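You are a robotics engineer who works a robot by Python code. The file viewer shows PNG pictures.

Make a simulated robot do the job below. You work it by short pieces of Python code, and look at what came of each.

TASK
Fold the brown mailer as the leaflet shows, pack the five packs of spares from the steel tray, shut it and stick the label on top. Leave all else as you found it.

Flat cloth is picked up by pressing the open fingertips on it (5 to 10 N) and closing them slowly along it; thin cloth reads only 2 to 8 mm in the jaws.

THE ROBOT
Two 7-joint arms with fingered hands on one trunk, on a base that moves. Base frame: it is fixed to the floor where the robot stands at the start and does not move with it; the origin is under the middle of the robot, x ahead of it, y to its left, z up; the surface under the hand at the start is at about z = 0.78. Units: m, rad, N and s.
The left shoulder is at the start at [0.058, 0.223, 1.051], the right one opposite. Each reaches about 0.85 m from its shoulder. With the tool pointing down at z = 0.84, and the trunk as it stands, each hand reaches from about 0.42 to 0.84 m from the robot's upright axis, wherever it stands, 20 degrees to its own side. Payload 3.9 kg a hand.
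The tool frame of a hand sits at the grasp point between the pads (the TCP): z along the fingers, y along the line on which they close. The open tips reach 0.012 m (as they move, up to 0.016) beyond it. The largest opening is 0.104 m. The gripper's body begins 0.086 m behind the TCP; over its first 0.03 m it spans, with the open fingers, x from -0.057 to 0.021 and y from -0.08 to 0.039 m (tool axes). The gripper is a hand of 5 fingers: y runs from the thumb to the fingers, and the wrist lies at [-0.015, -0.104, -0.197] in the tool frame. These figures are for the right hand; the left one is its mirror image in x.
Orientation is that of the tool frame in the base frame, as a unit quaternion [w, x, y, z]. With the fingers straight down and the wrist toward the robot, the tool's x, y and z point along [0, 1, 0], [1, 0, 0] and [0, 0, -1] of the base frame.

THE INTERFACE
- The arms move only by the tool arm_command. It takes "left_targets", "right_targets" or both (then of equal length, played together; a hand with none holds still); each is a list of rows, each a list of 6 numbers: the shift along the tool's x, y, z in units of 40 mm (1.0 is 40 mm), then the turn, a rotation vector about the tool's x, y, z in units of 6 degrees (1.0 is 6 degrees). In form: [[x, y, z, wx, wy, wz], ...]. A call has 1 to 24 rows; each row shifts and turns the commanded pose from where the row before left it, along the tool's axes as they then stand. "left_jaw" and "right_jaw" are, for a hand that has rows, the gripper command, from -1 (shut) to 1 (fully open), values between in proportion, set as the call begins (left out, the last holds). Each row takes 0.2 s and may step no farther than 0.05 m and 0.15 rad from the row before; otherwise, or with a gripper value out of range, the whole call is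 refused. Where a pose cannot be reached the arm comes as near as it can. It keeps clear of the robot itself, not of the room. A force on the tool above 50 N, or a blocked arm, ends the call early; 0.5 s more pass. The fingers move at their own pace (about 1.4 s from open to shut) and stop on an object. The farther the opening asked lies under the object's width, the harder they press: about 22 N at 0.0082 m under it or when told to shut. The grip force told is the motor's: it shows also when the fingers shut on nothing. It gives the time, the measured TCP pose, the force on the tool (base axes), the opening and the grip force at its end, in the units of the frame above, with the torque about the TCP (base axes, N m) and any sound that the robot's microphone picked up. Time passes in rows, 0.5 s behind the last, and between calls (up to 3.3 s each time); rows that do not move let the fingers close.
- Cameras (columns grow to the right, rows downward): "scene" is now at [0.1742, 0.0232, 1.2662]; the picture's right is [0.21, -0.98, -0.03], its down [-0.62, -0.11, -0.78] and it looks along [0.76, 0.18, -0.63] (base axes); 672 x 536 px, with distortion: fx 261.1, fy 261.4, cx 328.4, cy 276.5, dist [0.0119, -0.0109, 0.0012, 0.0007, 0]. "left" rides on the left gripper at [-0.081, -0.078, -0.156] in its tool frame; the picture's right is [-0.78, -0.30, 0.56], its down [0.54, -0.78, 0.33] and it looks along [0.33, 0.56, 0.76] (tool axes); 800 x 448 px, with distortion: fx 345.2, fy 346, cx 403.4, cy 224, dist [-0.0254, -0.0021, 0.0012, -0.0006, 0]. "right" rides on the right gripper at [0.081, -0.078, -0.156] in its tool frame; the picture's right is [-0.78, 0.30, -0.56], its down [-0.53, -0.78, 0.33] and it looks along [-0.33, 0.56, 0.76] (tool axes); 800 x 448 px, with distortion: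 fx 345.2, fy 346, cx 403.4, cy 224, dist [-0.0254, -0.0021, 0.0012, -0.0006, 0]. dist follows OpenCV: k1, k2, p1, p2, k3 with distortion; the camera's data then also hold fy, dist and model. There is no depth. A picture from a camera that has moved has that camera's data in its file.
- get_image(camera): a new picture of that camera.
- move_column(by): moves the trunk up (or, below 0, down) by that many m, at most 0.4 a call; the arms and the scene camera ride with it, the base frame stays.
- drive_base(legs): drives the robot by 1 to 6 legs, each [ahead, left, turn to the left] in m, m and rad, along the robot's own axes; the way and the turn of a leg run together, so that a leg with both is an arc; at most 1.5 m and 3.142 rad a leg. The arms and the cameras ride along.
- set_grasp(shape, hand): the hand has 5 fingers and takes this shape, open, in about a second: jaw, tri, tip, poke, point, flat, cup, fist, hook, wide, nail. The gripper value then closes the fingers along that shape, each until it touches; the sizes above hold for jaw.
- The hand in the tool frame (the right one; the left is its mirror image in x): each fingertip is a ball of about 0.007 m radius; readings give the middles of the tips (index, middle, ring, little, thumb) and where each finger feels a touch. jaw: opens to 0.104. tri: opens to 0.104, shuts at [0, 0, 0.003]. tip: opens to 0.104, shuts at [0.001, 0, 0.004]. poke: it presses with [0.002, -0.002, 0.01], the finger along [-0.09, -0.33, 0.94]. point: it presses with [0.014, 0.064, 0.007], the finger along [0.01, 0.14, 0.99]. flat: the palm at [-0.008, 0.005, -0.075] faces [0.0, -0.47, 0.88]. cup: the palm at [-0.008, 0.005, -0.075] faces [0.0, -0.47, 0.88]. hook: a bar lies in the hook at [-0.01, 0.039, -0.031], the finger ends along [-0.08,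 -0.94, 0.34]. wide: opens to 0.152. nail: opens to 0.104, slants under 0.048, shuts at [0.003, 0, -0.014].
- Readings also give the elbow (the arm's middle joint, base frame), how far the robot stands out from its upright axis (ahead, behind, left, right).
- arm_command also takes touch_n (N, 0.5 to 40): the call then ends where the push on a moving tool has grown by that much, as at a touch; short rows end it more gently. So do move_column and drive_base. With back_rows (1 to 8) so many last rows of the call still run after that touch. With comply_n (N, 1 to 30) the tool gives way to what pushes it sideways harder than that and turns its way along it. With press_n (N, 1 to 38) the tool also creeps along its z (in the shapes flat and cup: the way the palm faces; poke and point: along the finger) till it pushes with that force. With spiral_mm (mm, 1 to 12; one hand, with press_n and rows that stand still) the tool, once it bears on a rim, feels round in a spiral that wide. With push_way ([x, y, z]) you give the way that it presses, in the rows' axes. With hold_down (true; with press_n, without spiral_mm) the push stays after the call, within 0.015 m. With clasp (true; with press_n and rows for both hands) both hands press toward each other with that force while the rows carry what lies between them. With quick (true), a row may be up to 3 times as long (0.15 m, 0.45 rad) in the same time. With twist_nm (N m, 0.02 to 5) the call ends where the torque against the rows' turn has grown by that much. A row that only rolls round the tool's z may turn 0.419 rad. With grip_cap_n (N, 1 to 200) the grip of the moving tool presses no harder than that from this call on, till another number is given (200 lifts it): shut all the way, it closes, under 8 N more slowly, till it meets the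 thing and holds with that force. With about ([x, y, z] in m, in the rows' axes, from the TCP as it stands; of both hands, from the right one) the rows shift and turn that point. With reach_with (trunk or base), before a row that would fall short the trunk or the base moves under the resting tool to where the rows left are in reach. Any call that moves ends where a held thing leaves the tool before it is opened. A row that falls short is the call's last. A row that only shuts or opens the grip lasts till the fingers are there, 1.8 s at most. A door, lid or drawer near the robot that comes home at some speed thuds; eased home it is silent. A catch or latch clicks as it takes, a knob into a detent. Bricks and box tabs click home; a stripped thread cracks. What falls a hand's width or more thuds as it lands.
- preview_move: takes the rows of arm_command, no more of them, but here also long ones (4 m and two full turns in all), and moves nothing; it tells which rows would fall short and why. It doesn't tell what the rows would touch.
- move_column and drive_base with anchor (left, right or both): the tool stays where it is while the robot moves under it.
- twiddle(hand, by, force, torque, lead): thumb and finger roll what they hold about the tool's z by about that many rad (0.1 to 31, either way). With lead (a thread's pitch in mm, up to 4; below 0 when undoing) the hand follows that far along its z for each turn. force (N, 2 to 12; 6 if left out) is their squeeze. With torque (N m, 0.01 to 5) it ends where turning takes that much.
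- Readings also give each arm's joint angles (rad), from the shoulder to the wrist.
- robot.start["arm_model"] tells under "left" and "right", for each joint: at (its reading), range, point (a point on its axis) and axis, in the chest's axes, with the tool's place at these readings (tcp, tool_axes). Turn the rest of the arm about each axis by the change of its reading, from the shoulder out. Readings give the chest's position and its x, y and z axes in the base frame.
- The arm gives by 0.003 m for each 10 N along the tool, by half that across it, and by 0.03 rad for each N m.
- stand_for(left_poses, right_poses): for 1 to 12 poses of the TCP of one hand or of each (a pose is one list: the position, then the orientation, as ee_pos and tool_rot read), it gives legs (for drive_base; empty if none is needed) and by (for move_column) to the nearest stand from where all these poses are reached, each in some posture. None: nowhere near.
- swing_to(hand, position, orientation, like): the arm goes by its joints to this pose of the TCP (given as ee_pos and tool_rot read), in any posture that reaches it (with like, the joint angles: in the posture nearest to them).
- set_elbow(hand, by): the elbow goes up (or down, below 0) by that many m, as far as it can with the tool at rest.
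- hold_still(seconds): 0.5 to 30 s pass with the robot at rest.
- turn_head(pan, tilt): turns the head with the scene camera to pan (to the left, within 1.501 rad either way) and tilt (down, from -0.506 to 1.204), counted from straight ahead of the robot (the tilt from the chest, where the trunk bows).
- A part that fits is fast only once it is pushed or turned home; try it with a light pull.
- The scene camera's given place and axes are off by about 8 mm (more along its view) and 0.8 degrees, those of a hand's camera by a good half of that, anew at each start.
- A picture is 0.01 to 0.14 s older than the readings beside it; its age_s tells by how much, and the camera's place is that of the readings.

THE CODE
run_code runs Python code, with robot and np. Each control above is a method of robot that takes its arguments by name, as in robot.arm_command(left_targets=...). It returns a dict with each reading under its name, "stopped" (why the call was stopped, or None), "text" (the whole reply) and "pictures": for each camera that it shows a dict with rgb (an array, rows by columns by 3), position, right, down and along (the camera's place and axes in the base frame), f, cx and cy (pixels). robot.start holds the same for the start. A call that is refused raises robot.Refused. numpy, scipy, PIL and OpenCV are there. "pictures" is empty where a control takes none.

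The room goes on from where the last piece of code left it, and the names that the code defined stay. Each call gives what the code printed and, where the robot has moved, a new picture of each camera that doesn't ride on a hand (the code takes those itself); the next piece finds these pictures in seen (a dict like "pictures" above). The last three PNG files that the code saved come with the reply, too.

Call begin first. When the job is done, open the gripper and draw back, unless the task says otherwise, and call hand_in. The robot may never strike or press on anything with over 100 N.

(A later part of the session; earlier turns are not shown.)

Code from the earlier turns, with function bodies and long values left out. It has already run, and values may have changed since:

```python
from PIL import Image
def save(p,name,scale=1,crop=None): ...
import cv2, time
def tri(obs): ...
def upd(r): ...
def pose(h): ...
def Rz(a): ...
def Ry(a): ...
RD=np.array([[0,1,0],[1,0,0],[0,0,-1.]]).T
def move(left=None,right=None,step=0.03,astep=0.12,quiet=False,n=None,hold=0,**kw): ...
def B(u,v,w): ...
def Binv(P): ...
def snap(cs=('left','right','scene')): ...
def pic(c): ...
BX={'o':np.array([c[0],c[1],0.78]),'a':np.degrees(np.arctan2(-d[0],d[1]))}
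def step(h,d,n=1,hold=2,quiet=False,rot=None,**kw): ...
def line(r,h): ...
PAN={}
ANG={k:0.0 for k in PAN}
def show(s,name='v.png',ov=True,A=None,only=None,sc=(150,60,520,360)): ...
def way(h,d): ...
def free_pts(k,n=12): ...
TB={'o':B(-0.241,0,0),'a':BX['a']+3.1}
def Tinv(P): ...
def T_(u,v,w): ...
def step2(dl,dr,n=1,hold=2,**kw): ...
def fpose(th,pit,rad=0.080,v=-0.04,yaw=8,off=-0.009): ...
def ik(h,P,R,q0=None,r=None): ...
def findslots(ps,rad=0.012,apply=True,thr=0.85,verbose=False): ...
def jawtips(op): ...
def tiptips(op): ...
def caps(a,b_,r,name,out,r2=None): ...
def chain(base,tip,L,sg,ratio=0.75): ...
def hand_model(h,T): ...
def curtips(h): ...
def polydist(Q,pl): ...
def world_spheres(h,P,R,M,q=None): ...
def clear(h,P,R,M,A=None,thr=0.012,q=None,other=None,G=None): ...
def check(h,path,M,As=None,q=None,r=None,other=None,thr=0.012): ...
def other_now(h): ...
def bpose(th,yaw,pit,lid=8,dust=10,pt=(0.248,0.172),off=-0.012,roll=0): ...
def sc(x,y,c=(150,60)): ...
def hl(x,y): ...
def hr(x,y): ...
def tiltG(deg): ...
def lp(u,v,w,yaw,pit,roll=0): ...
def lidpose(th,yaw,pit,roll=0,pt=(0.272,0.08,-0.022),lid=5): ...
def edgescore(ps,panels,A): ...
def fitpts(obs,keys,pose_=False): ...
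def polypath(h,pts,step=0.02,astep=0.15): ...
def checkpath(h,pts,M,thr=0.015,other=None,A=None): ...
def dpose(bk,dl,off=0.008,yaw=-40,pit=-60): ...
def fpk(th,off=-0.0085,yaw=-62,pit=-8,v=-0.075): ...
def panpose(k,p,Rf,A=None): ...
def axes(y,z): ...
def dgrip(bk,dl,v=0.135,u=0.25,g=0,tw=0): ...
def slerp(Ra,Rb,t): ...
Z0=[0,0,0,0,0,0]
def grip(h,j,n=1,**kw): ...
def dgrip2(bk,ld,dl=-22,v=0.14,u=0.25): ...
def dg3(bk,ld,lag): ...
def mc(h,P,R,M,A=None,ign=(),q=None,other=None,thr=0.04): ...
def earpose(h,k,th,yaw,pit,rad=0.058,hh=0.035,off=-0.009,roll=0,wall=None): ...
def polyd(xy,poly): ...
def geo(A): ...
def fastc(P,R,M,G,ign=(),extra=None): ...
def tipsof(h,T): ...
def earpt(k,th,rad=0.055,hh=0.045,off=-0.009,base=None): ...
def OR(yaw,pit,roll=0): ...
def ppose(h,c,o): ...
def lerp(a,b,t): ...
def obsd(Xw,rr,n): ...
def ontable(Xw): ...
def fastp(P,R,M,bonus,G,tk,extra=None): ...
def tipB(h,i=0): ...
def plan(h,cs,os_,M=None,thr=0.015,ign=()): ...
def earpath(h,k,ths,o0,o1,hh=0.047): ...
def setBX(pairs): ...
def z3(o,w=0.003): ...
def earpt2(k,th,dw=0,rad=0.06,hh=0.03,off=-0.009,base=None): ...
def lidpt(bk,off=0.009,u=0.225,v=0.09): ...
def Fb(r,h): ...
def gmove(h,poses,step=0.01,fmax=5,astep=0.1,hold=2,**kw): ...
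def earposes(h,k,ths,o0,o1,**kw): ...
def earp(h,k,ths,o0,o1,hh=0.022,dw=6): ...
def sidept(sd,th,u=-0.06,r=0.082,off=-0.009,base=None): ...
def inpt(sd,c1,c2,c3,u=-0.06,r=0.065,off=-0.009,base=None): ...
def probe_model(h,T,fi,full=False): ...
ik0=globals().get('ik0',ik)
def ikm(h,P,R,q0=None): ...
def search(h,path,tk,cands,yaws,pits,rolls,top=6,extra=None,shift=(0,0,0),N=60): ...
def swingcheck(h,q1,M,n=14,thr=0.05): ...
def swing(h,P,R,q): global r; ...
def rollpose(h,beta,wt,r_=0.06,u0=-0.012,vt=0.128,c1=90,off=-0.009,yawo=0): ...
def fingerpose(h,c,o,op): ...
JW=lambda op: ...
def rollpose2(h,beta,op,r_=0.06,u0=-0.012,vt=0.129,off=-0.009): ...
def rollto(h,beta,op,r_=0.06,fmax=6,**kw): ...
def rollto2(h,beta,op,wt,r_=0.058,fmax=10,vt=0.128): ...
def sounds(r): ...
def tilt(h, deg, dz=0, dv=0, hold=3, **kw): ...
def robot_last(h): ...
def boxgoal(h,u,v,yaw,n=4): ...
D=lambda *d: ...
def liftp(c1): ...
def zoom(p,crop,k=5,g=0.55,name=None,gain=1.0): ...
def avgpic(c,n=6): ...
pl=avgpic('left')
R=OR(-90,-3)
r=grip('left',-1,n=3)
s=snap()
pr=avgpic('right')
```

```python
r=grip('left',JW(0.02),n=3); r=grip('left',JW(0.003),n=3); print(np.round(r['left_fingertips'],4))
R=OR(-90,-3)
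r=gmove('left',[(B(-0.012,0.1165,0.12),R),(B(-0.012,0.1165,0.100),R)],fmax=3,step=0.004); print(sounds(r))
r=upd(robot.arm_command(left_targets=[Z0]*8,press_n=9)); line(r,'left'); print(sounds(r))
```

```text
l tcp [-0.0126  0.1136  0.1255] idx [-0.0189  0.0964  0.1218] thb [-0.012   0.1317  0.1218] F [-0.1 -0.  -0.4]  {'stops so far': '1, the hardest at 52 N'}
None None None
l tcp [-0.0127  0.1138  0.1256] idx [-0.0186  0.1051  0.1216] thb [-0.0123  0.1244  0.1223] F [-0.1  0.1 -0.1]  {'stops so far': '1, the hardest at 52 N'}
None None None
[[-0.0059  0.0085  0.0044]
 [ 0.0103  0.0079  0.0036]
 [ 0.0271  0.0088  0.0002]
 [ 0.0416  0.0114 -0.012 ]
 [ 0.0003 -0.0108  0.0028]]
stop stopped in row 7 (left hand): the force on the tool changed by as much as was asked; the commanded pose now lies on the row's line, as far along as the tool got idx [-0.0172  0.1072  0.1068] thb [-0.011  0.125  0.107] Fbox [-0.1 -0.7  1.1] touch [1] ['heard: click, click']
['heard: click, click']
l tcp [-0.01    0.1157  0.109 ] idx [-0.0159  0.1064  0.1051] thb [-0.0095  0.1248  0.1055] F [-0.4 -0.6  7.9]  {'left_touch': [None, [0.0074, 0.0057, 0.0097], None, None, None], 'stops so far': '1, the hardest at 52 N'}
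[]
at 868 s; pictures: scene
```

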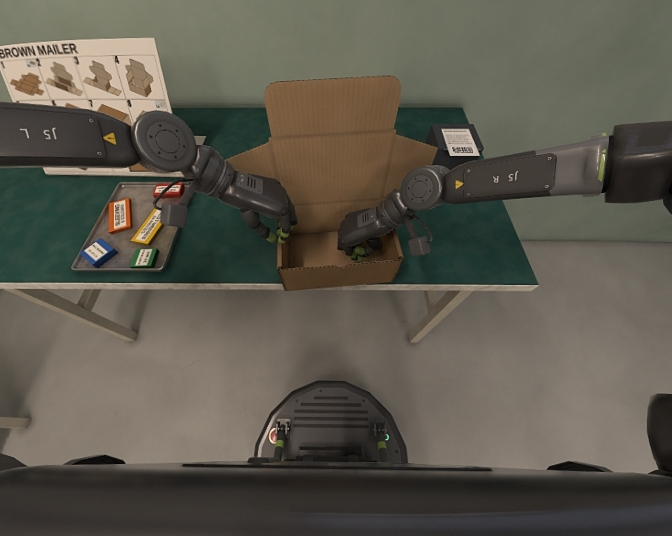

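```python
ANG.update(oL=90,sL=90,iL=90,efL=90,ebL=90,front=87.5)
BX['o']=B(0,-0.002,0)
P,R=pose('left'); r=gmove('left',[(B(-0.012,0.114,0.122),OR(-90,-3))],fmax=30,hold=0)
r=grip('left',JW(0.032),n=3)
r=gmove('left',[(B(-0.012,0.114,0.068),OR(-90,-3))],fmax=3,step=0.012)
r=grip('left',-1,n=3,grip_cap_n=12)
P,R=pose('right'); r=gmove('right',[(P+[0,0,0.015],R)],fmax=35,hold=0)
r=gmove('right',[(B(-0.014,-0.043,0.135),R)],fmax=4,step=0.02,hold=0)
r=move(right=[(B(-0.014,-0.114,0.14),OR(90,-3))],quiet=True)
r=upd(robot.set_grasp(shape='jaw',hand='right'))
r=grip('right',JW(0.032),n=5)
s=snap(); show(s,'v.png',sc=(140,60,510,360))
```

```text
ok  idx [-0.0179  0.1059  0.1138] thb [-0.012  0.124  0.114] Fbox [ 0.5 -0.6  0.3] touch [] ['heard: click, click']
l tcp [-0.0119  0.1148  0.1182] idx [-0.0174  0.0913  0.1155] thb [-0.0119  0.1389  0.1133] F [-0.2 -0.  -0.1]  {'stops so far': '1, the hardest at 52 N'}
None None None
ok  idx [-0.0187  0.0938  0.0648] thb [-0.013  0.141  0.062] Fbox [ 0.2 -0.1  0.4] touch [] []
l tcp [-0.013   0.1157  0.068 ] idx [-0.0193  0.1062  0.0647] thb [-0.0131  0.1252  0.0648] F [ 0.  -1.9  0.4]  {'left_touch': [[-0.006, 0.005, 0.0043], [0.012, 0.005, 0.0028], [0.0272, 0.0053, -0.0002], [0.0431, 0.0057, -0.0122], [0.0004, -0.0046, 0.0031]], 'stops so far': '1, the hardest at 52 N'}
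None None [[-0.006, 0.005, 0.0043], [0.012, 0.005, 0.0028], [0.0272, 0.0053, -0.0002], [0.0431, 0.0057, -0.0122], [0.0004, -0.0046, 0.0031]]
ok  idx [-0.0141 -0.0455  0.0117] thb [-0.018 -0.048  0.054] Fbox [0.8 0.  0.3] touch [0] []
ok  idx [-0.018  -0.0408  0.1316] thb [-0.021 -0.044  0.175] Fbox [ 0.2 -0.4 -0.2] touch [] []
r tcp [-0.0141 -0.1158  0.1411] idx [-0.0197 -0.0932  0.1375] thb [-0.0142 -0.1395  0.1371] F [-0.1  0.   0.1]  {'stops so far': '1, the hardest at 52 N'}
None None None
at 886 s; pictures: scene, s_v.png, v.png
```

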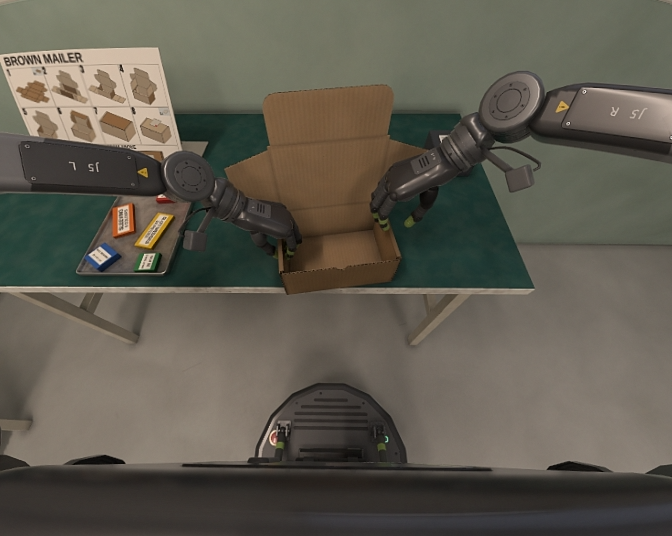

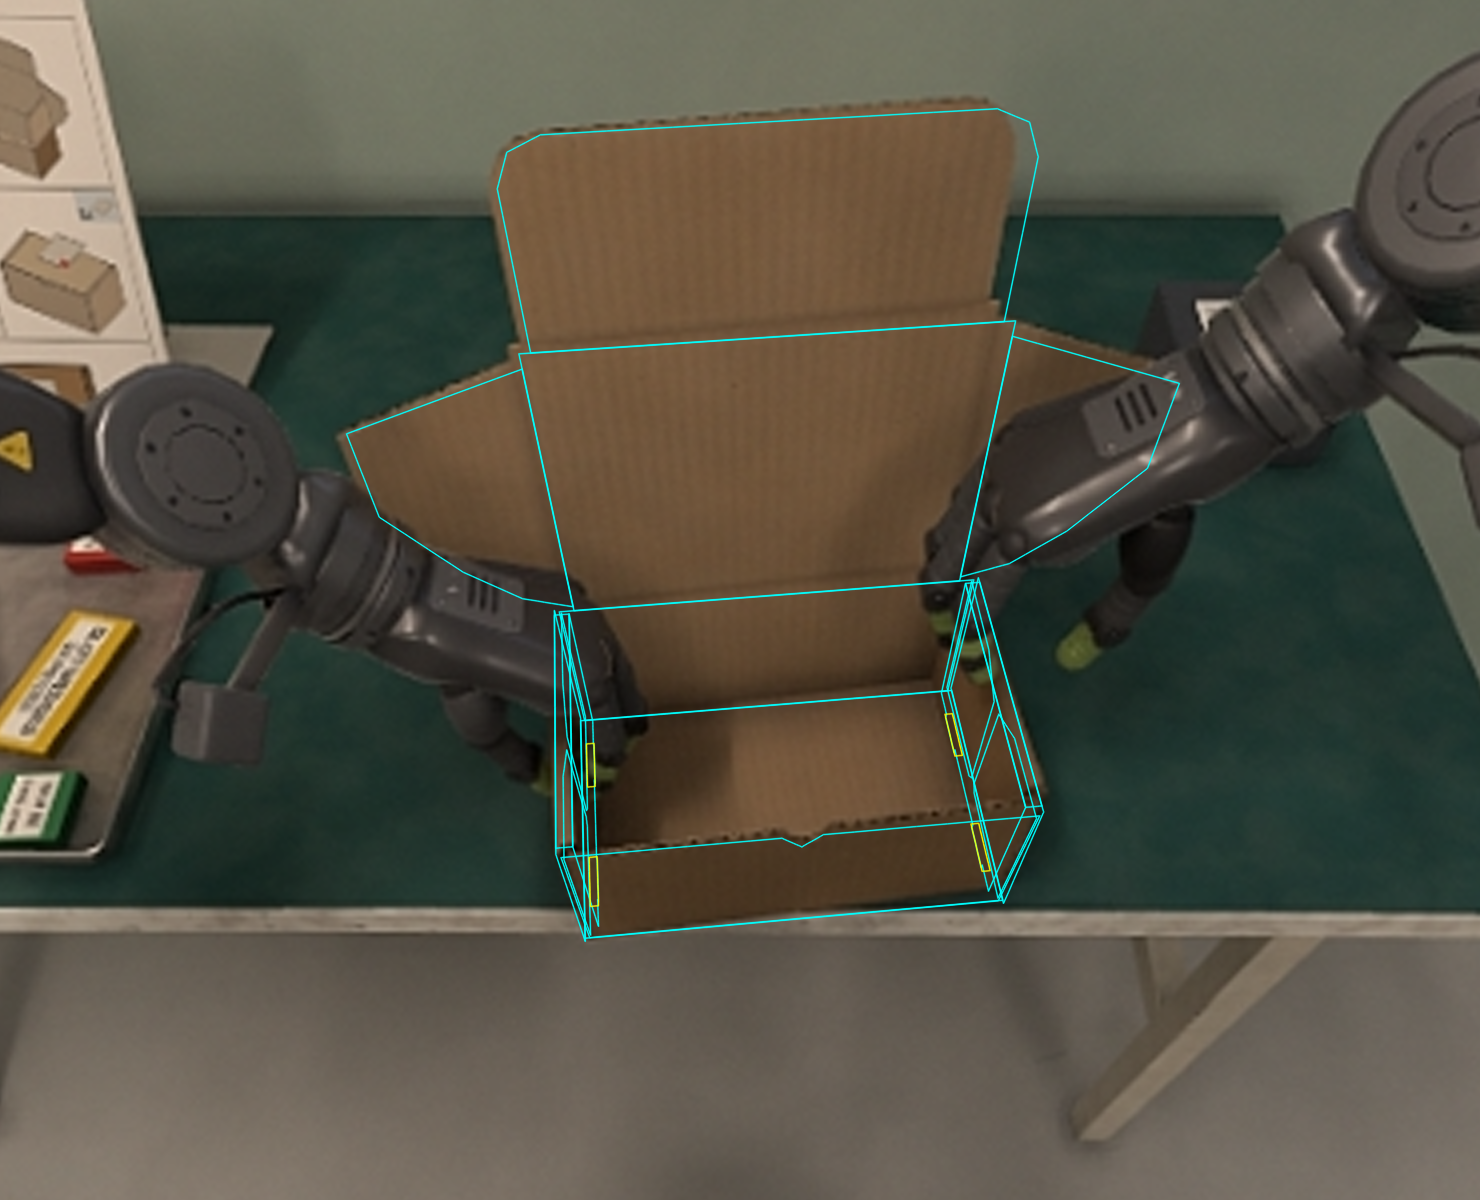

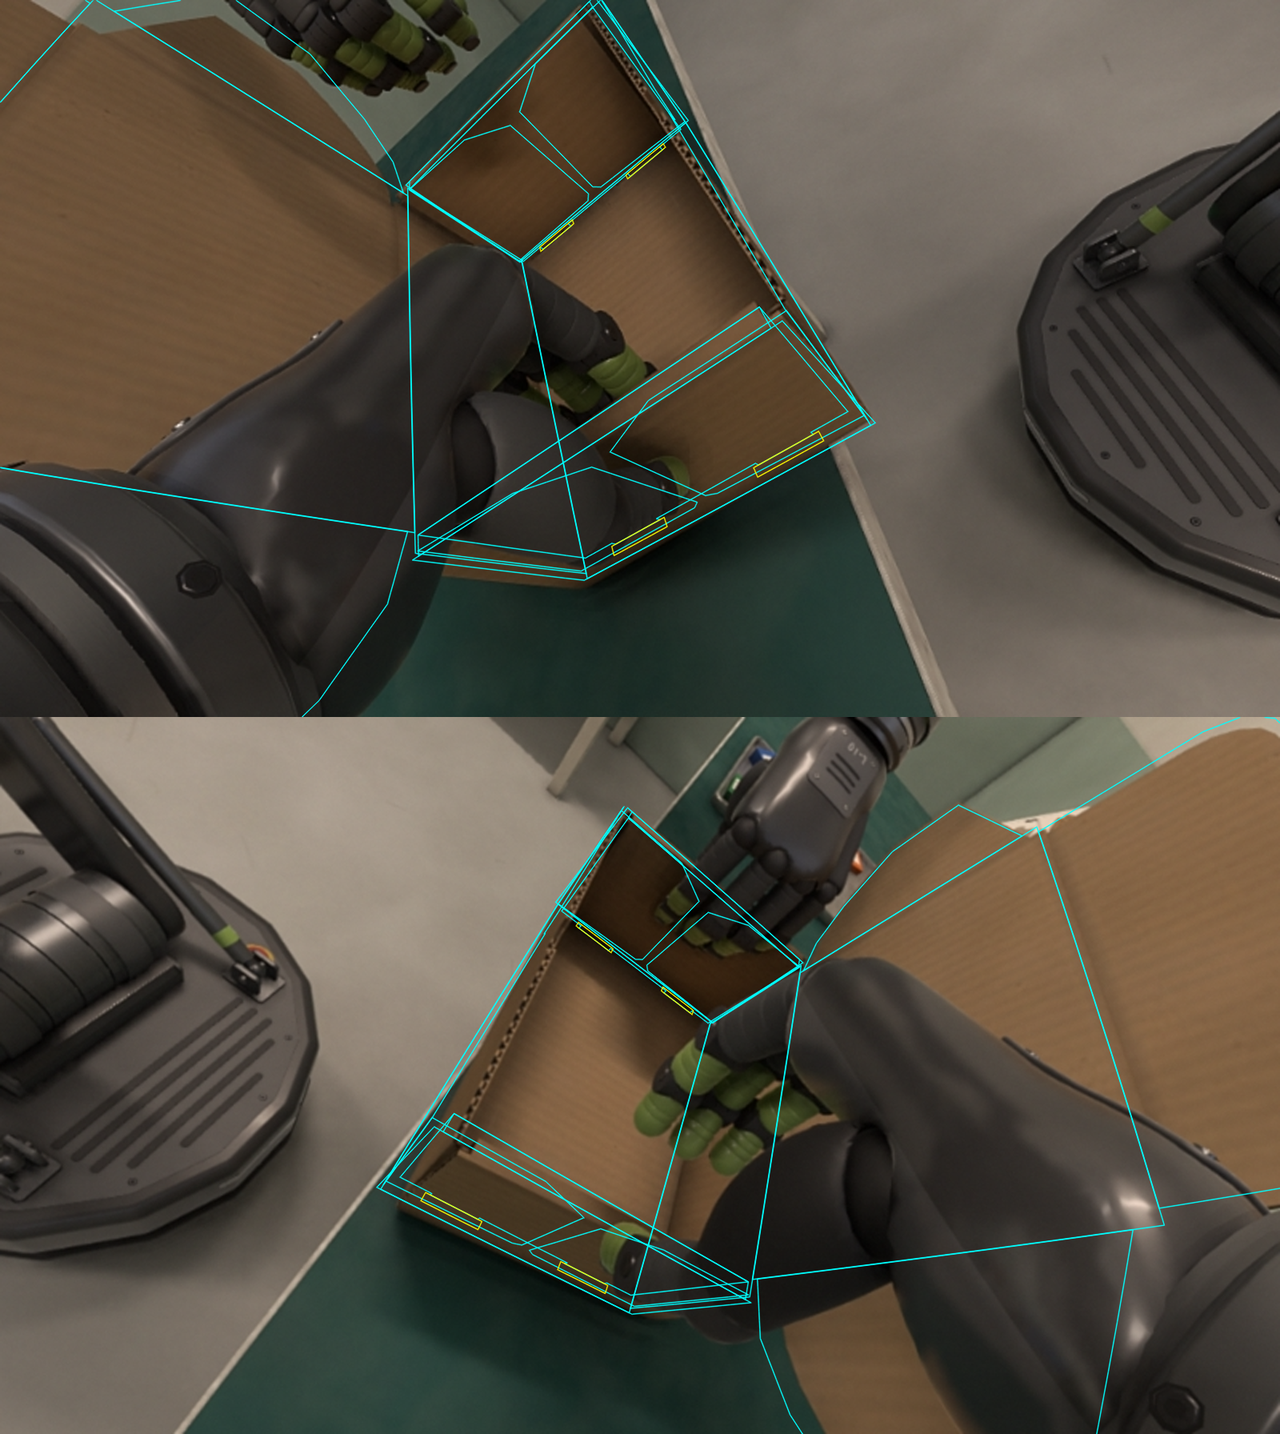

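```python
r=gmove('right',[(B(-0.010,-0.114,0.068),OR(90,-3))],fmax=3,step=0.012)
if not r['stopped']:
    r=grip('right',-1,n=3,grip_cap_n=12); print(sounds(r))
    pl_,o1,a1=boxgoal('left',0.105,0.0,-0.5); pr_,_,_=boxgoal('right',0.105,0.0,-0.5)
    r=move(left=pl_,right=pr_,step=0.01,hold=2,touch_n=8,quiet=True); print(r['stopped'],sounds(r))
    if not r['stopped']: BX['o']=o1.copy(); BX['a']=a1
    line(r,'left'); line(r,'right')
s=snap(); show(s,'v.png',sc=(140,60,510,360))
```

```text
ok  idx [-0.0163 -0.0905  0.0662] thb [-0.011 -0.137  0.066] Fbox [ 0.5  0.7 -0.6] touch [] []
r tcp [-0.0109 -0.1135  0.0696] idx [-0.0173 -0.1061  0.0653] thb [-0.0108 -0.1267  0.0659] F [-0.1  0.4  0. ]  {'right_touch': [[0.006, 0.0027, 0.0033], [-0.0116, 0.003, 0.0025], [-0.0282, 0.0021, 0.0004], [-0.043, 0.0042, -0.0126], [-0.0001, -0.0065, 0.0027]], 'stops so far': '1, the hardest at 52 N'}
None None [[0.006, 0.0027, 0.0033], [-0.0116, 0.003, 0.0025], [-0.0282, 0.0021, 0.0004], [-0.043, 0.0042, -0.0126], [-0.0001, -0.0065, 0.0027]]
[]
None []
l tcp [-0.0135  0.1165  0.0679] idx [-0.0198  0.1057  0.0648] thb [-0.0145  0.1254  0.0657] F [ 0.2 -1.2  0.2]  {'left_touch': [[-0.0071, 0.0059, 0.0044], [0.0101, 0.005, 0.0036], [0.0268, 0.0038, -0.0006], [0.0416, 0.0042, -0.0136], [-0.0001, -0.0053, 0.0036]], 'stops so far': '1, the hardest at 52 N'}
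r tcp [-0.0092 -0.1131  0.0683] idx [-0.0156 -0.1057  0.064 ] thb [-0.0089 -0.1252  0.0641] F [-2.   1.7  3.9]  {'right_touch': [[0.0065, 0.0022, 0.0041], [-0.0117, 0.0027, 0.0033], [-0.0273, 0.004, 0.0001], [-0.0424, 0.0045, -0.0122], [-0.0004, -0.0066, 0.0026]], 'stops so far': '1, the hardest at 52 N'}
at 894 s; pictures: scene, s_v.png, v.png
```

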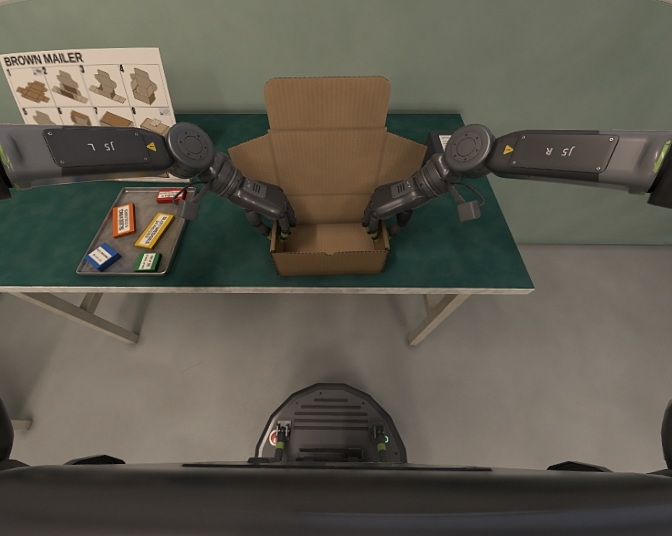

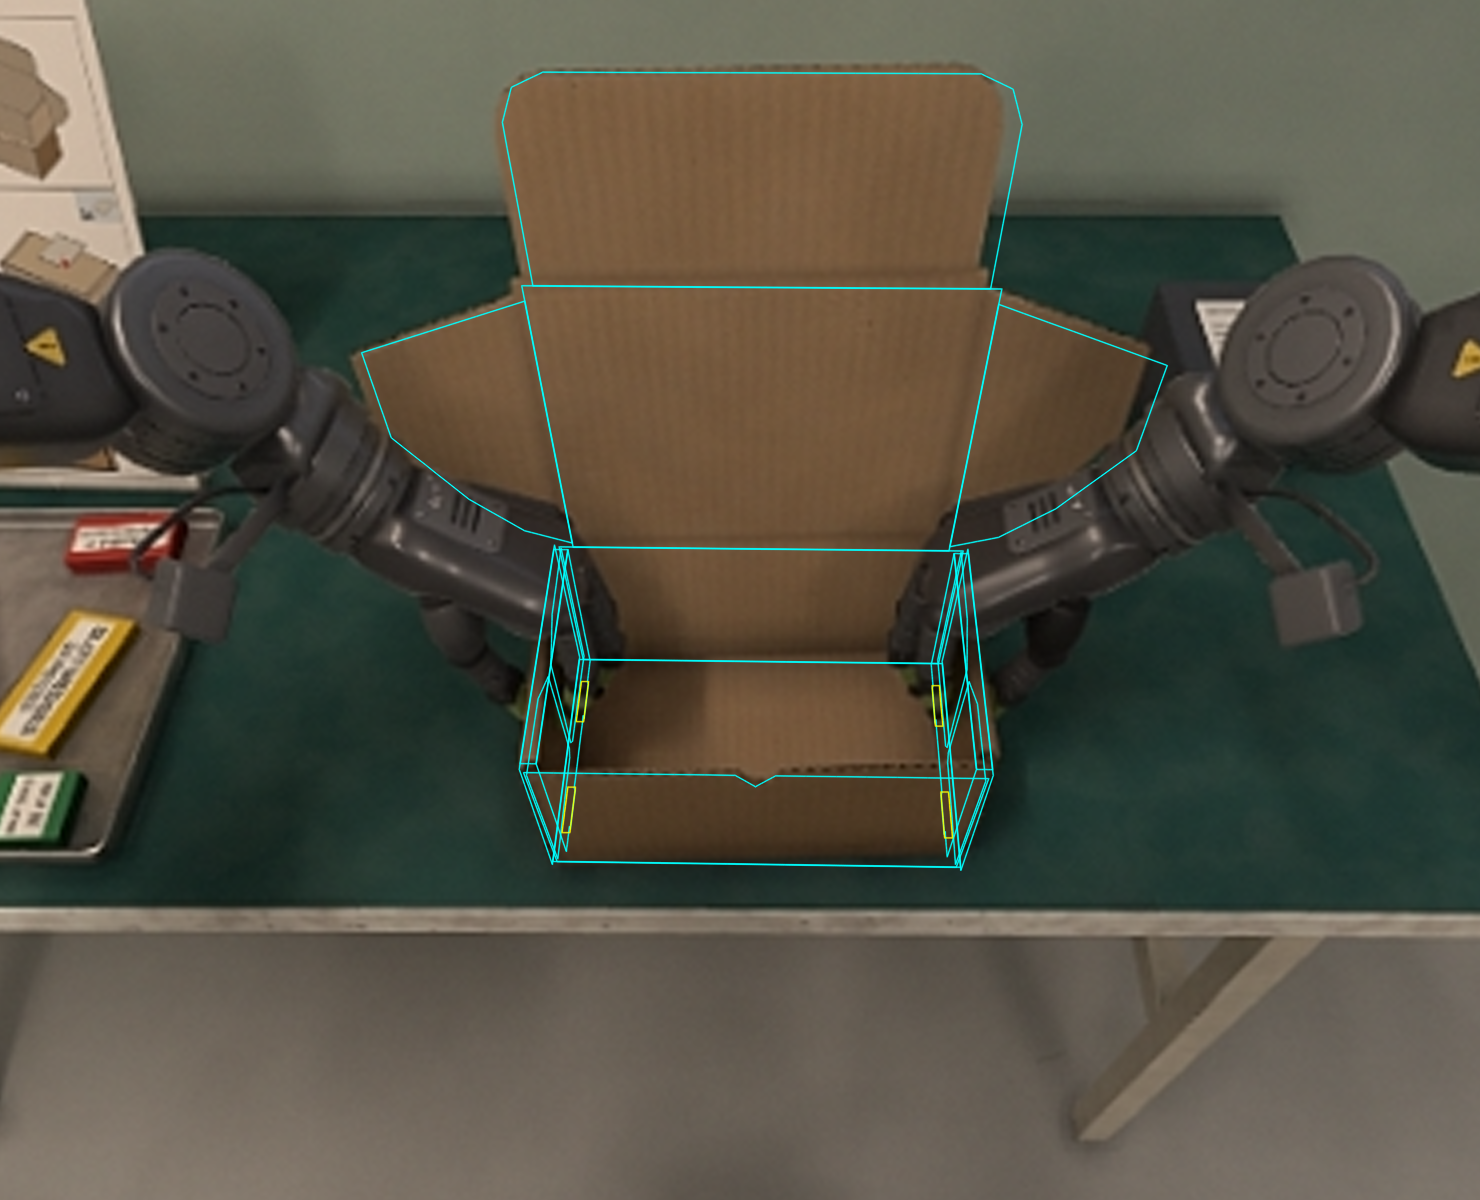

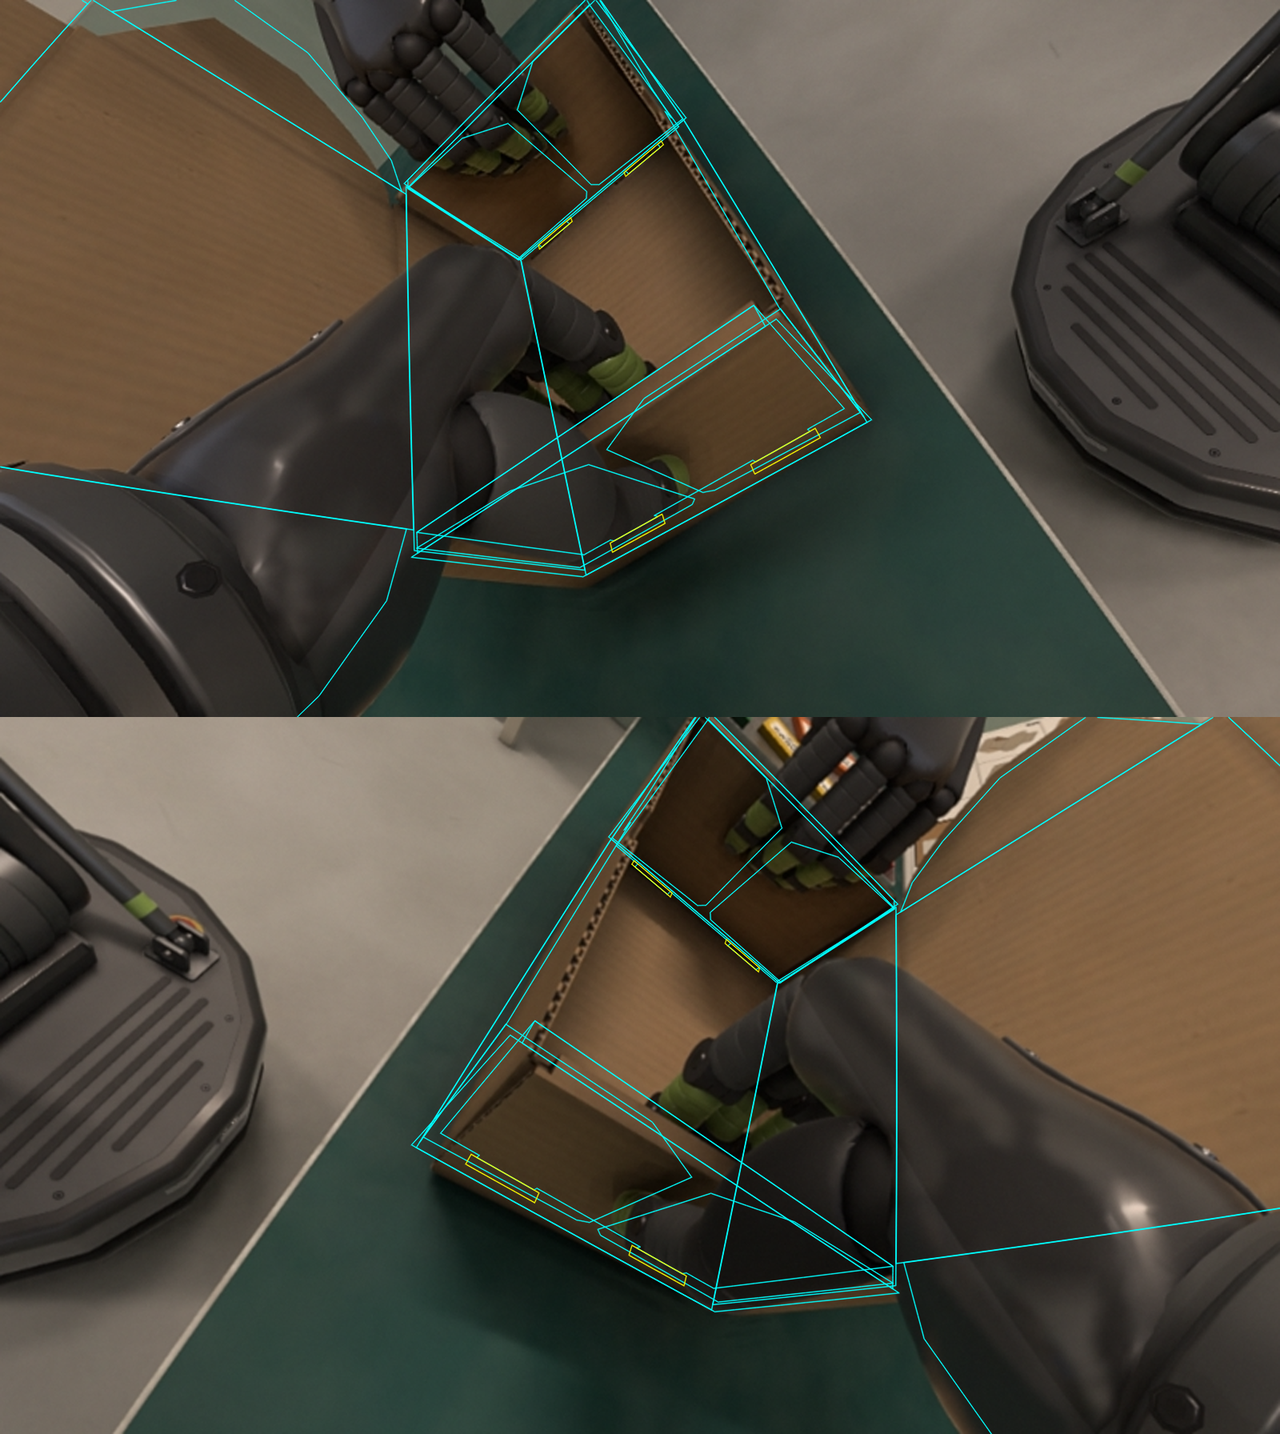

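```python
r=upd(robot.arm_command(left_targets=[Z0]*4,right_targets=[Z0]*4,left_jaw=JW(0.034),right_jaw=JW(0.034),grip_cap_n=200)); print(sounds(r))
Pl,Rl=pose('left'); Pr,Rr=pose('right')
r=move(left=[(Pl+[0,0,0.065],Rl)],right=[(Pr+[0,0,0.065],Rr)],step=0.015,touch_n=4,quiet=True); print(r['stopped'],sounds(r))
r=move(left=[(B(-0.04,0.17,0.135),Rl)],right=[(B(-0.04,-0.17,0.135),Rr)],step=0.025,quiet=True,hold=2)
s={c:avgpic(c,4) for c in ('left','right','scene')}
for p in s.values(): p['rgb']=p['rgb'].round().astype('u1')
show(s,'v.png',sc=(140,60,510,360),ov=False)
```

```text
[]
None []
at 902 s; pictures: scene, s_v.png, v.png
```

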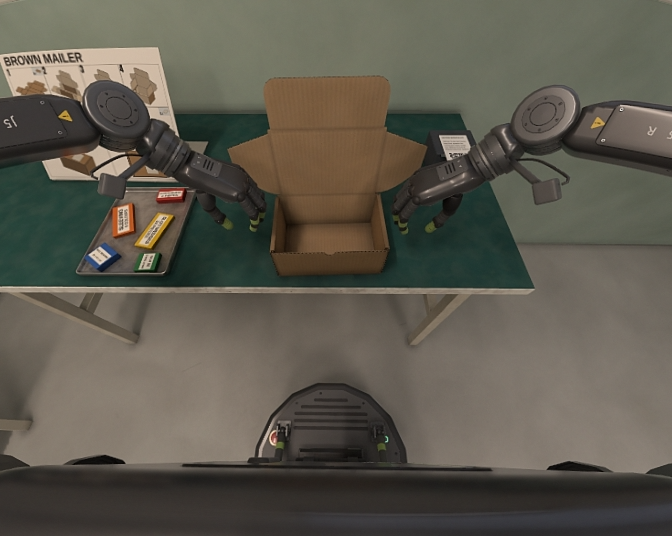

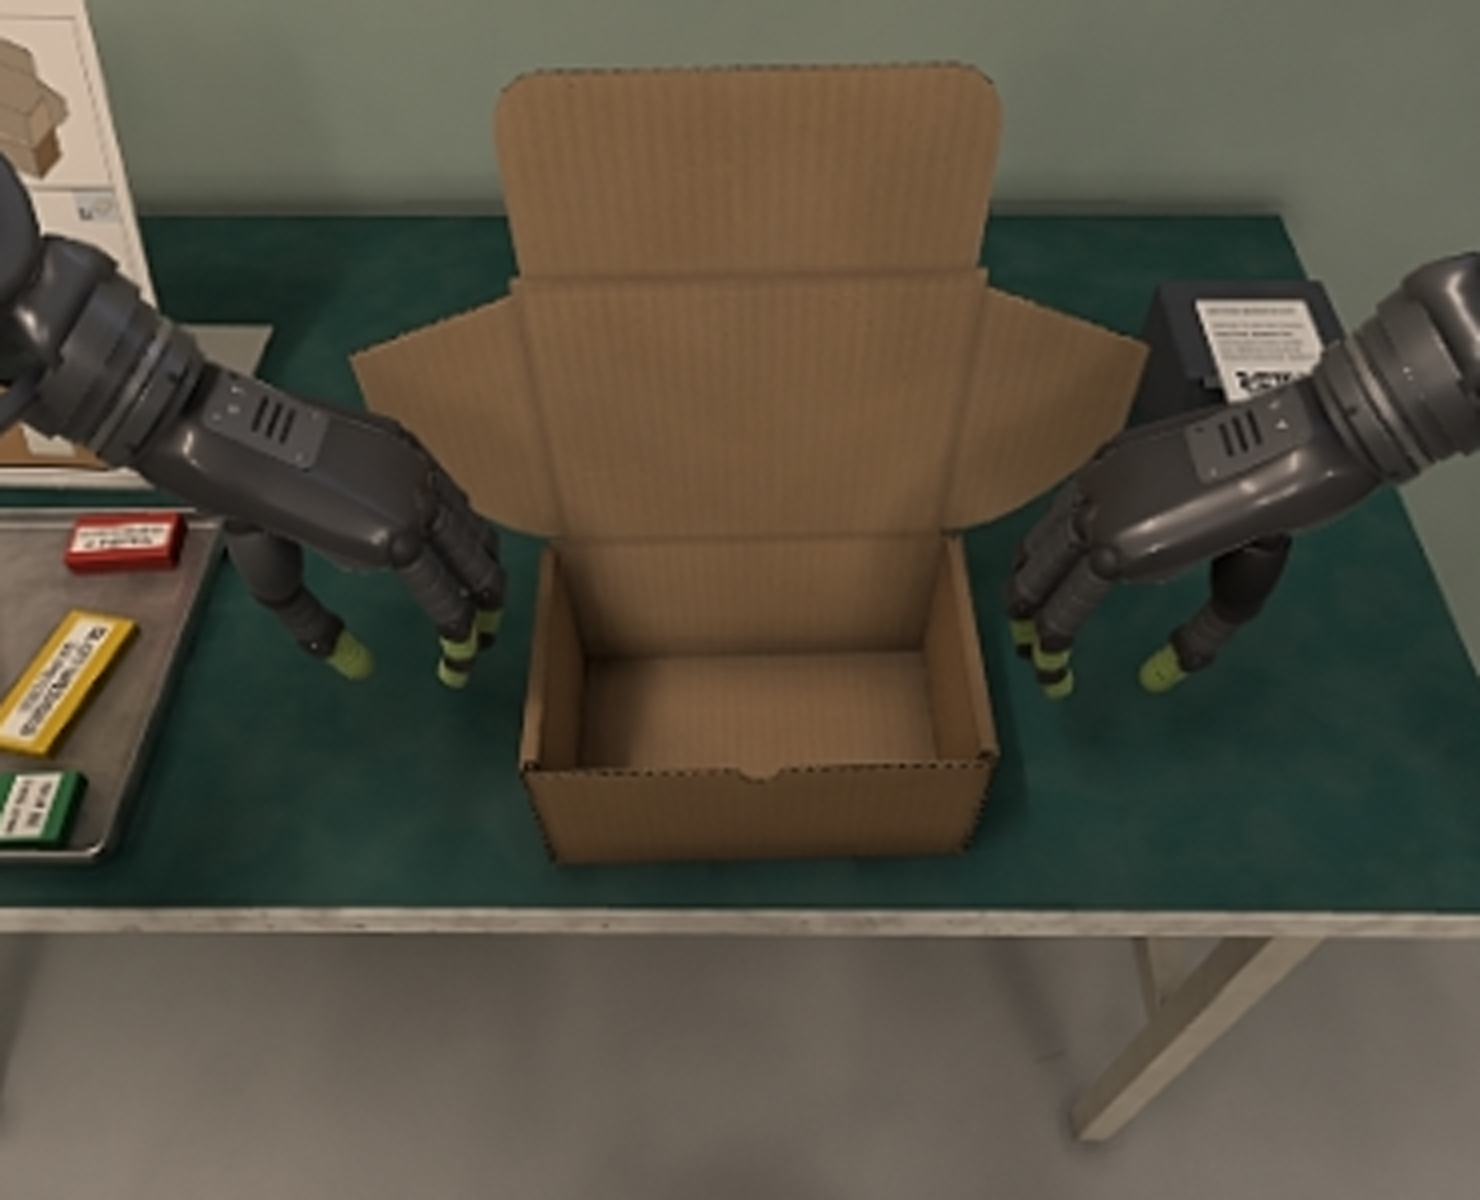

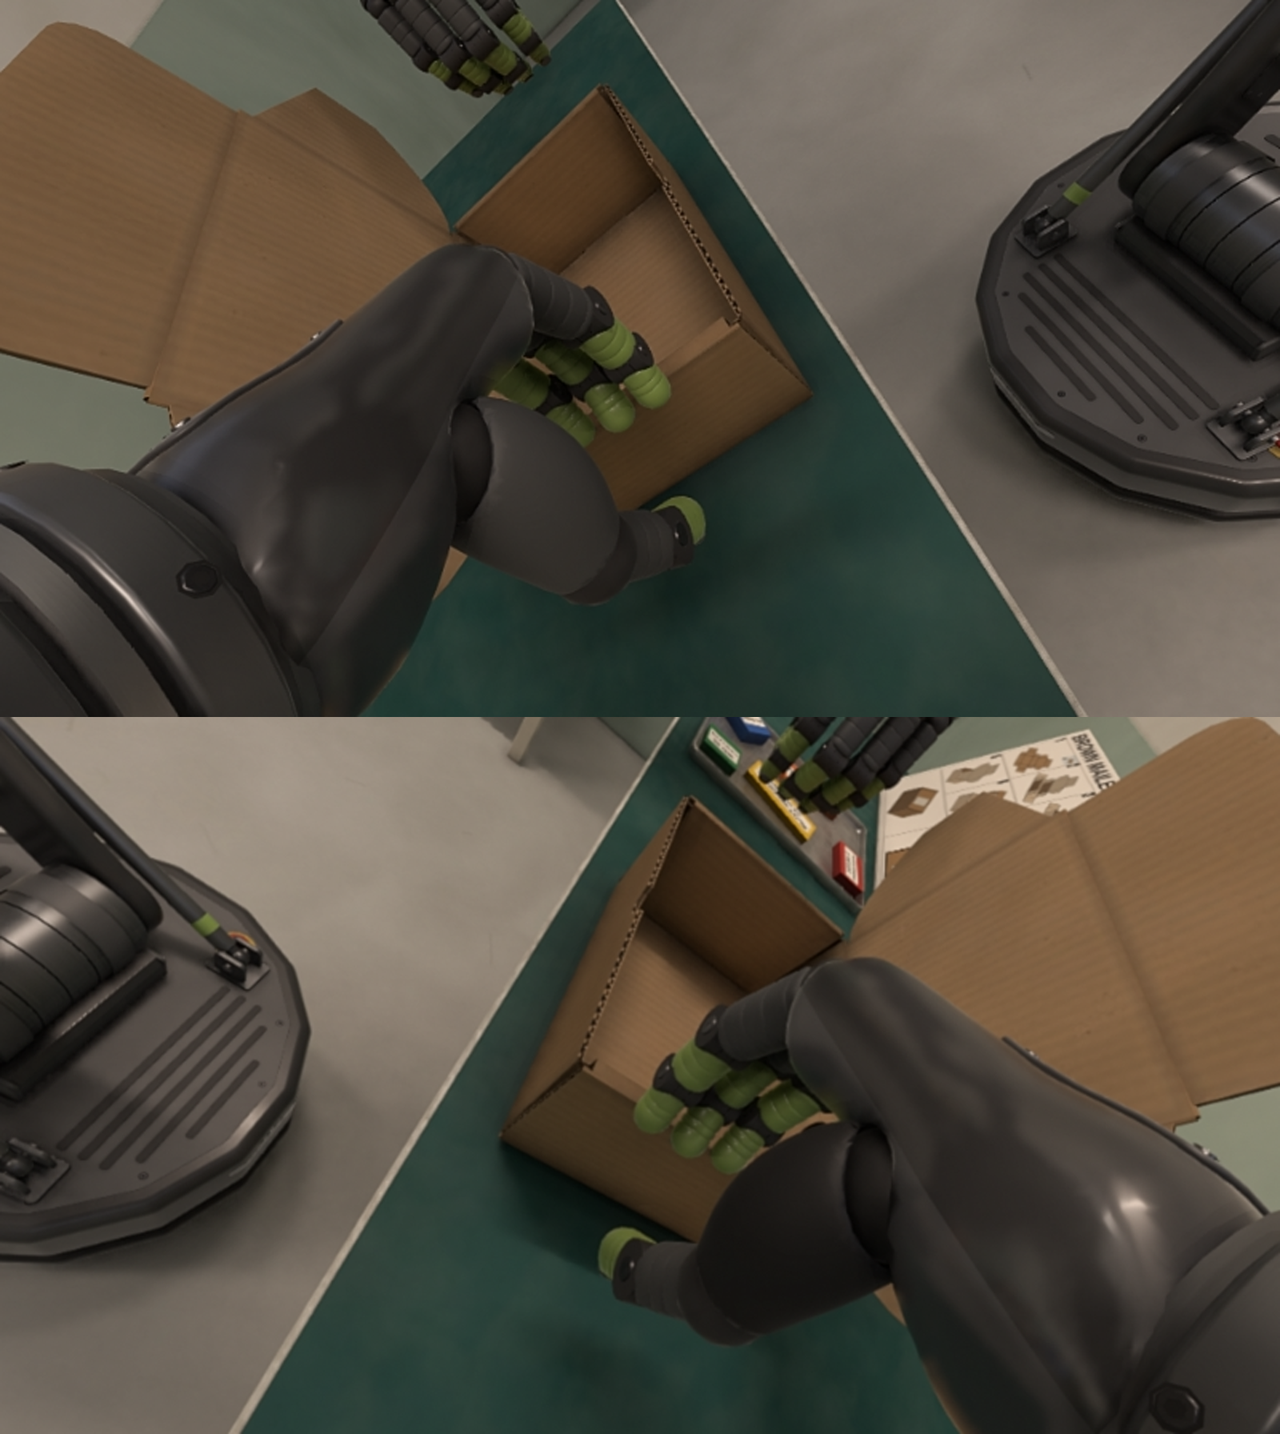

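```python
c=(140,60)
PTS={'FLb':[hl(814,397),sc(554,864,c)],'FRb':[hr(500,1139),sc(970,852,c)],'FLt':[hl(738,322),hr(690,798),sc(521,762,c)],'FRt':[hl(604,85),hr(581,1066),sc(999,755,c)],
'BRt':[hl(455,227),sc(961,536,c)],'BLt':[hr(843,938),sc(543,541,c)],'nubR':[hl(241,110),hr(1199,1118),sc(987,268,c)],'nubL':[hl(146,400),hr(1064,811),sc(511,281,c)],'dR':[hl(316,88),sc(1149,346,c)],'dL':[hr(990,792),sc(350,357,c)]}
W={}
for k,o_ in PTS.items():
    t=tri(o_); W[k]=t[0] if isinstance(t,tuple) else t; 
setBX([((-0.0775,0.1185),W['FLb']),((-0.0775,-0.1185),W['FRb']),((-0.0775,0.1185),W['FLt']),((-0.0775,-0.1185),W['FRt']),((0.0775,0.1185),W['BLt']),((0.0775,-0.1185),W['BRt'])])
for k in W: print(k,Binv(W[k]).round(4), tri(PTS[k])[1:] if isinstance(tri(PTS[k]),tuple) else '')
print(PAN['dL']); print(PAN['efL']); print(PAN['lid'],PAN['back'],PAN['tuck'])
```

```text
res [0.0009 0.0024 0.001  0.0013 0.0032 0.0003] table [0.111 0.001 0.   ] yaw 1.8
FLb [-0.0779  0.1193  0.0004] ([0.0004581504458132775, 0.0004581504458132593],)
FRb [-0.0774 -0.1209  0.0045] ([0.0003366731475899103, 0.00033667314758991713],)
FLt [-0.0783  0.1179  0.0976] ([0.0014930527002269735, 0.0021588033870301214, 0.003328010911068384],)
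FRt [-0.0787 -0.1182  0.0972] ([0.0019046756831520816, 0.0007851691576980938, 0.0025434583774496607],)
BRt [ 0.0775 -0.1188  0.0965] ([0.0002884928172346305, 0.0002884928172347589],)
BLt [0.0799 0.1206 0.0944] ([0.0017972898784332986, 0.0017972898784331718],)
nubR [ 0.0839 -0.1062  0.2468] ([0.0007617562456618421, 0.00018512884348752918, 0.0008716551334026588],)
nubL [0.0833 0.1081 0.2461] ([0.0007658275934330904, 0.0007015900774239036, 0.00023864254687613553],)
dR [ 0.0811 -0.1903  0.2097] ([0.00040825428517619216, 0.00040825428517609155],)
dL [0.0871 0.1929 0.2099] ([0.0016605250298755041, 0.0016605250298753931],)
('lid', (0, 0.107), (0, 1), [(0.173, 0.107), (0.18, 0.133), (0.2, 0.16), (0.237, 0.192), (0.284, 0.192), (0.313, 0.107)])
('front', (0, 0.114), (0, 1), [(-0.079, 0.114), (-0.079, 0.183), (-0.083, 0.187), (-0.153, 0.187), (-0.167, 0.162), (-0.169, 0.114)])
('back', (0.17, 0), (1, 0), [(0.17, 0.107), (0.32, 0.107), (0.32, -0.107), (0.17, -0.107)]) ('base', (0.0755, 0), (1, 0), [(0.0755, 0.115), (0.17, 0.115), (0.17, -0.115), (0.0755, -0.115)]) ('lid', (0.32, 0), (1, 0), [(0.32, 0.102), (0.385, 0.102), (0.397, 0.096), (0.402, 0.083), (0.402, -0.083), (0.397, -0.096), (0.385, -0.102), (0.32, -0.102)])
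at 902 s; pictures: none, as the robot has not moved
```

```python
ANG.update(back=88.5,lid=-1.5,front=89,dL=-2,dR=0)
TR=lambda yaw,pit=0,roll=0: Rz(TB['a'])@Rz(yaw)@Ry(pit)@RD@Rz(roll)
r=move(left=[(T_(-0.02,0.27,0.2),TR(-70,-10))],right=[(T_(-0.08,-0.33,0.2),TR(70,-10))],step=0.035,quiet=True)
print(np.round(r['left_joint angles'],2),np.round(r['right_joint angles'],2))
for yaw in (-90,-60,-30,0,30):
    for q0 in ([1.33,0.52,-1.5,1.66,1.57,-0.9,-0.5],r['left_joint angles']):
        q,e1,e2=ik0('left',T_(0.12,0.30,0.05),TR(yaw),np.array(q0)); print(yaw,q.round(2),round(e1,4),round(e2,3))
r=upd(robot.turn_head(pan=0.65,tilt=0.8))
p=avgpic('scene',4); p['rgb']=p['rgb'].round().astype('u1'); save(p,'a.png',2)
```

```text
[ 2.29  1.55 -2.1   2.09 -0.93  1.04  2.32] [ 2.3   1.81 -1.96  2.16 -0.96  1.28  2.3 ]
-90 [ 1.28  0.95 -1.26  1.26  2.   -1.35 -1.38] 0.0 0.0
-90 [ 1.71  0.94 -1.99  1.26 -0.73  1.13  1.59] 0.0 0.0
-60 [ 1.28  1.12 -1.35  1.54  1.87 -0.96 -0.8 ] 0.0 0.0
-60 [ 1.83  1.07 -2.12  1.54 -0.9   0.71  2.17] 0.0 0.0
-30 [ 1.31  1.2  -1.43  1.78  1.36 -0.77  0.08] 0.0 0.0
-30 [ 2.12  1.03 -2.54  1.72 -1.21  0.35  2.97] 0.0044 0.056
0 [ 1.17  1.15 -1.28  1.92  0.84 -1.05  0.9 ] 0.0 0.0
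0 [ 2.05  1.04 -2.54  1.61 -0.89  0.29  2.97] 0.03 0.376
30 [ 1.14  1.01 -1.23  1.94  0.65 -1.47  1.44] 0.0 0.0
30 [ 2.13  0.8  -2.54  1.94  0.9  -0.99  1.95] 0.0 0.0
at 905 s; pictures: scene, a.png
```

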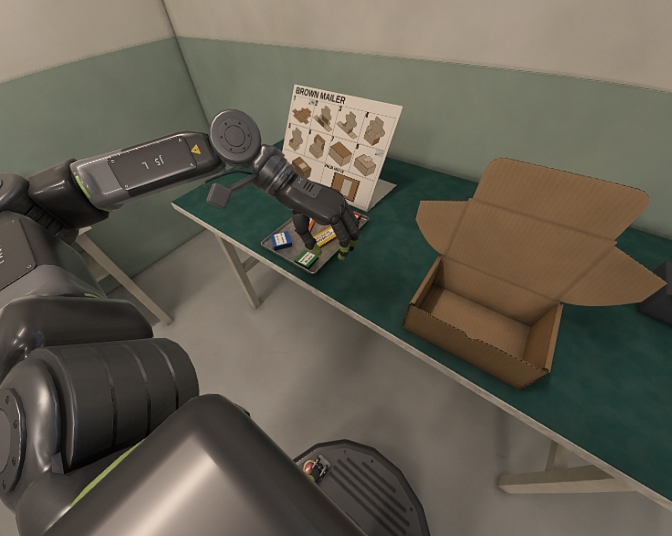

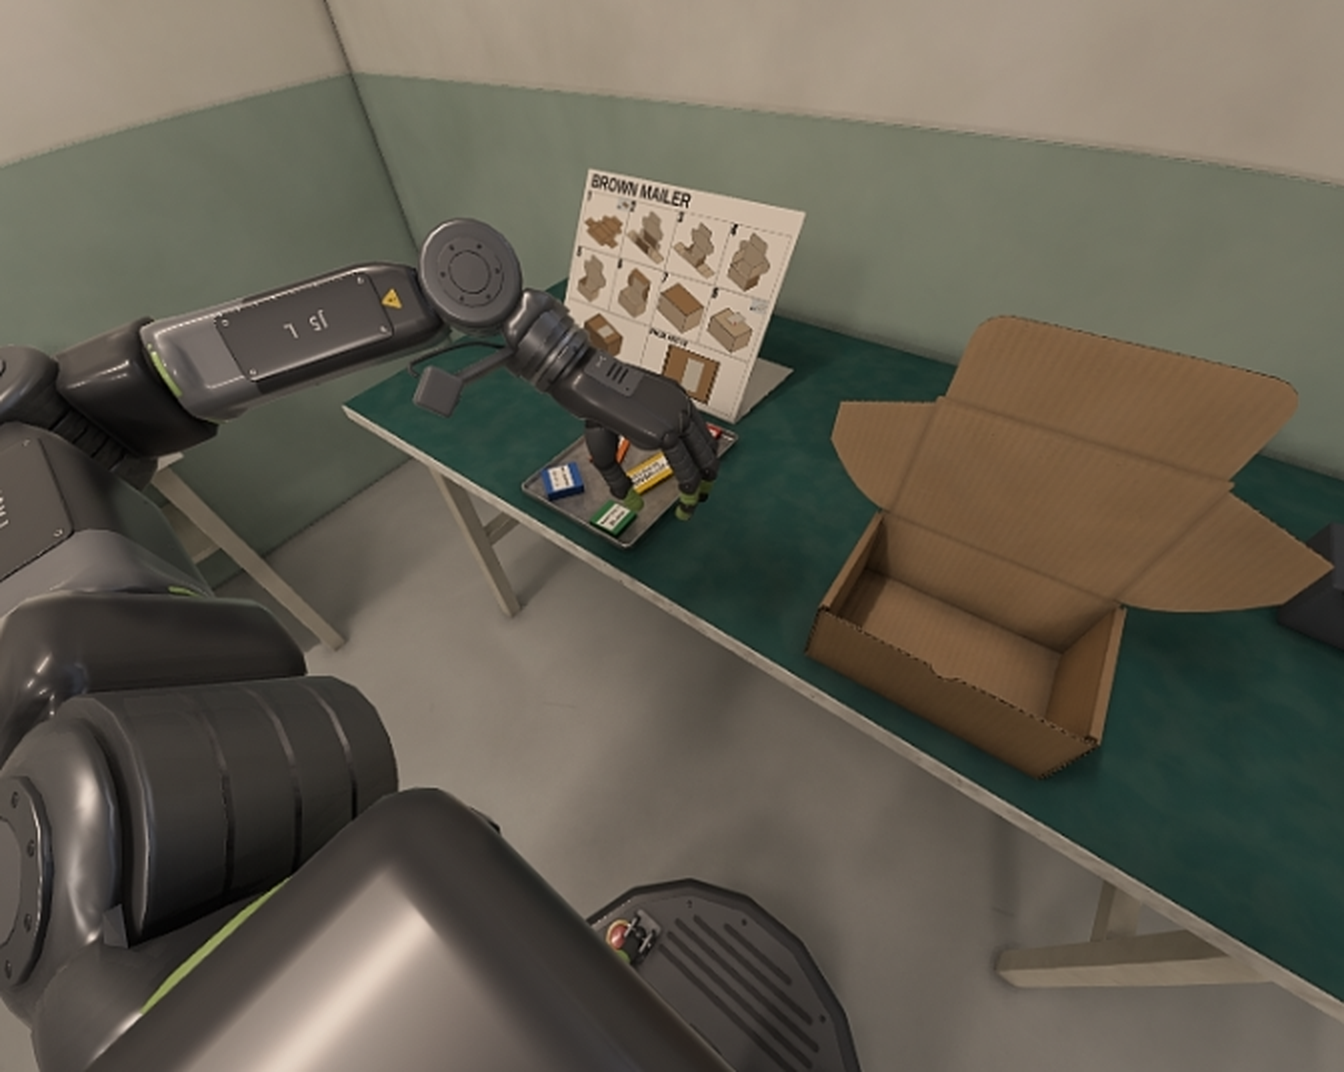

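```python
Pn,Rn=T_(0.0,0.42,0.2),TR(-30)
q,e1,e2=ik0('left',Pn,Rn,np.array([1.3,1.2,-1.4,1.8,1.36,-0.77,0.08])); print(q.round(2),e1)
swingcheck('left',q,hand_model('left','jaw'))
```

```text
[ 1.49  1.71 -1.24  1.95  1.84 -1.1  -0.3 ] 3.6736653172416267e-06
0.0 [-0.02  0.27  0.2 ] 
0.08 [-0.    0.24  0.24] 
0.15 [0.02 0.23 0.28] 
0.23 [0.05 0.24 0.32] 
0.31 [0.08 0.26 0.35] 
0.38 [0.11 0.29 0.37] 
0.46 [0.13 0.33 0.37] 
0.54 [0.14 0.38 0.36] 
0.62 [0.15 0.41 0.33] 
0.69 [0.13 0.44 0.3 ] 
0.77 [0.11 0.45 0.27] 
0.85 [0.08 0.45 0.23] 
0.92 [0.04 0.44 0.21] 
1.0 [0.   0.42 0.2 ]
at 905 s; pictures: none, as the robot has not moved
```

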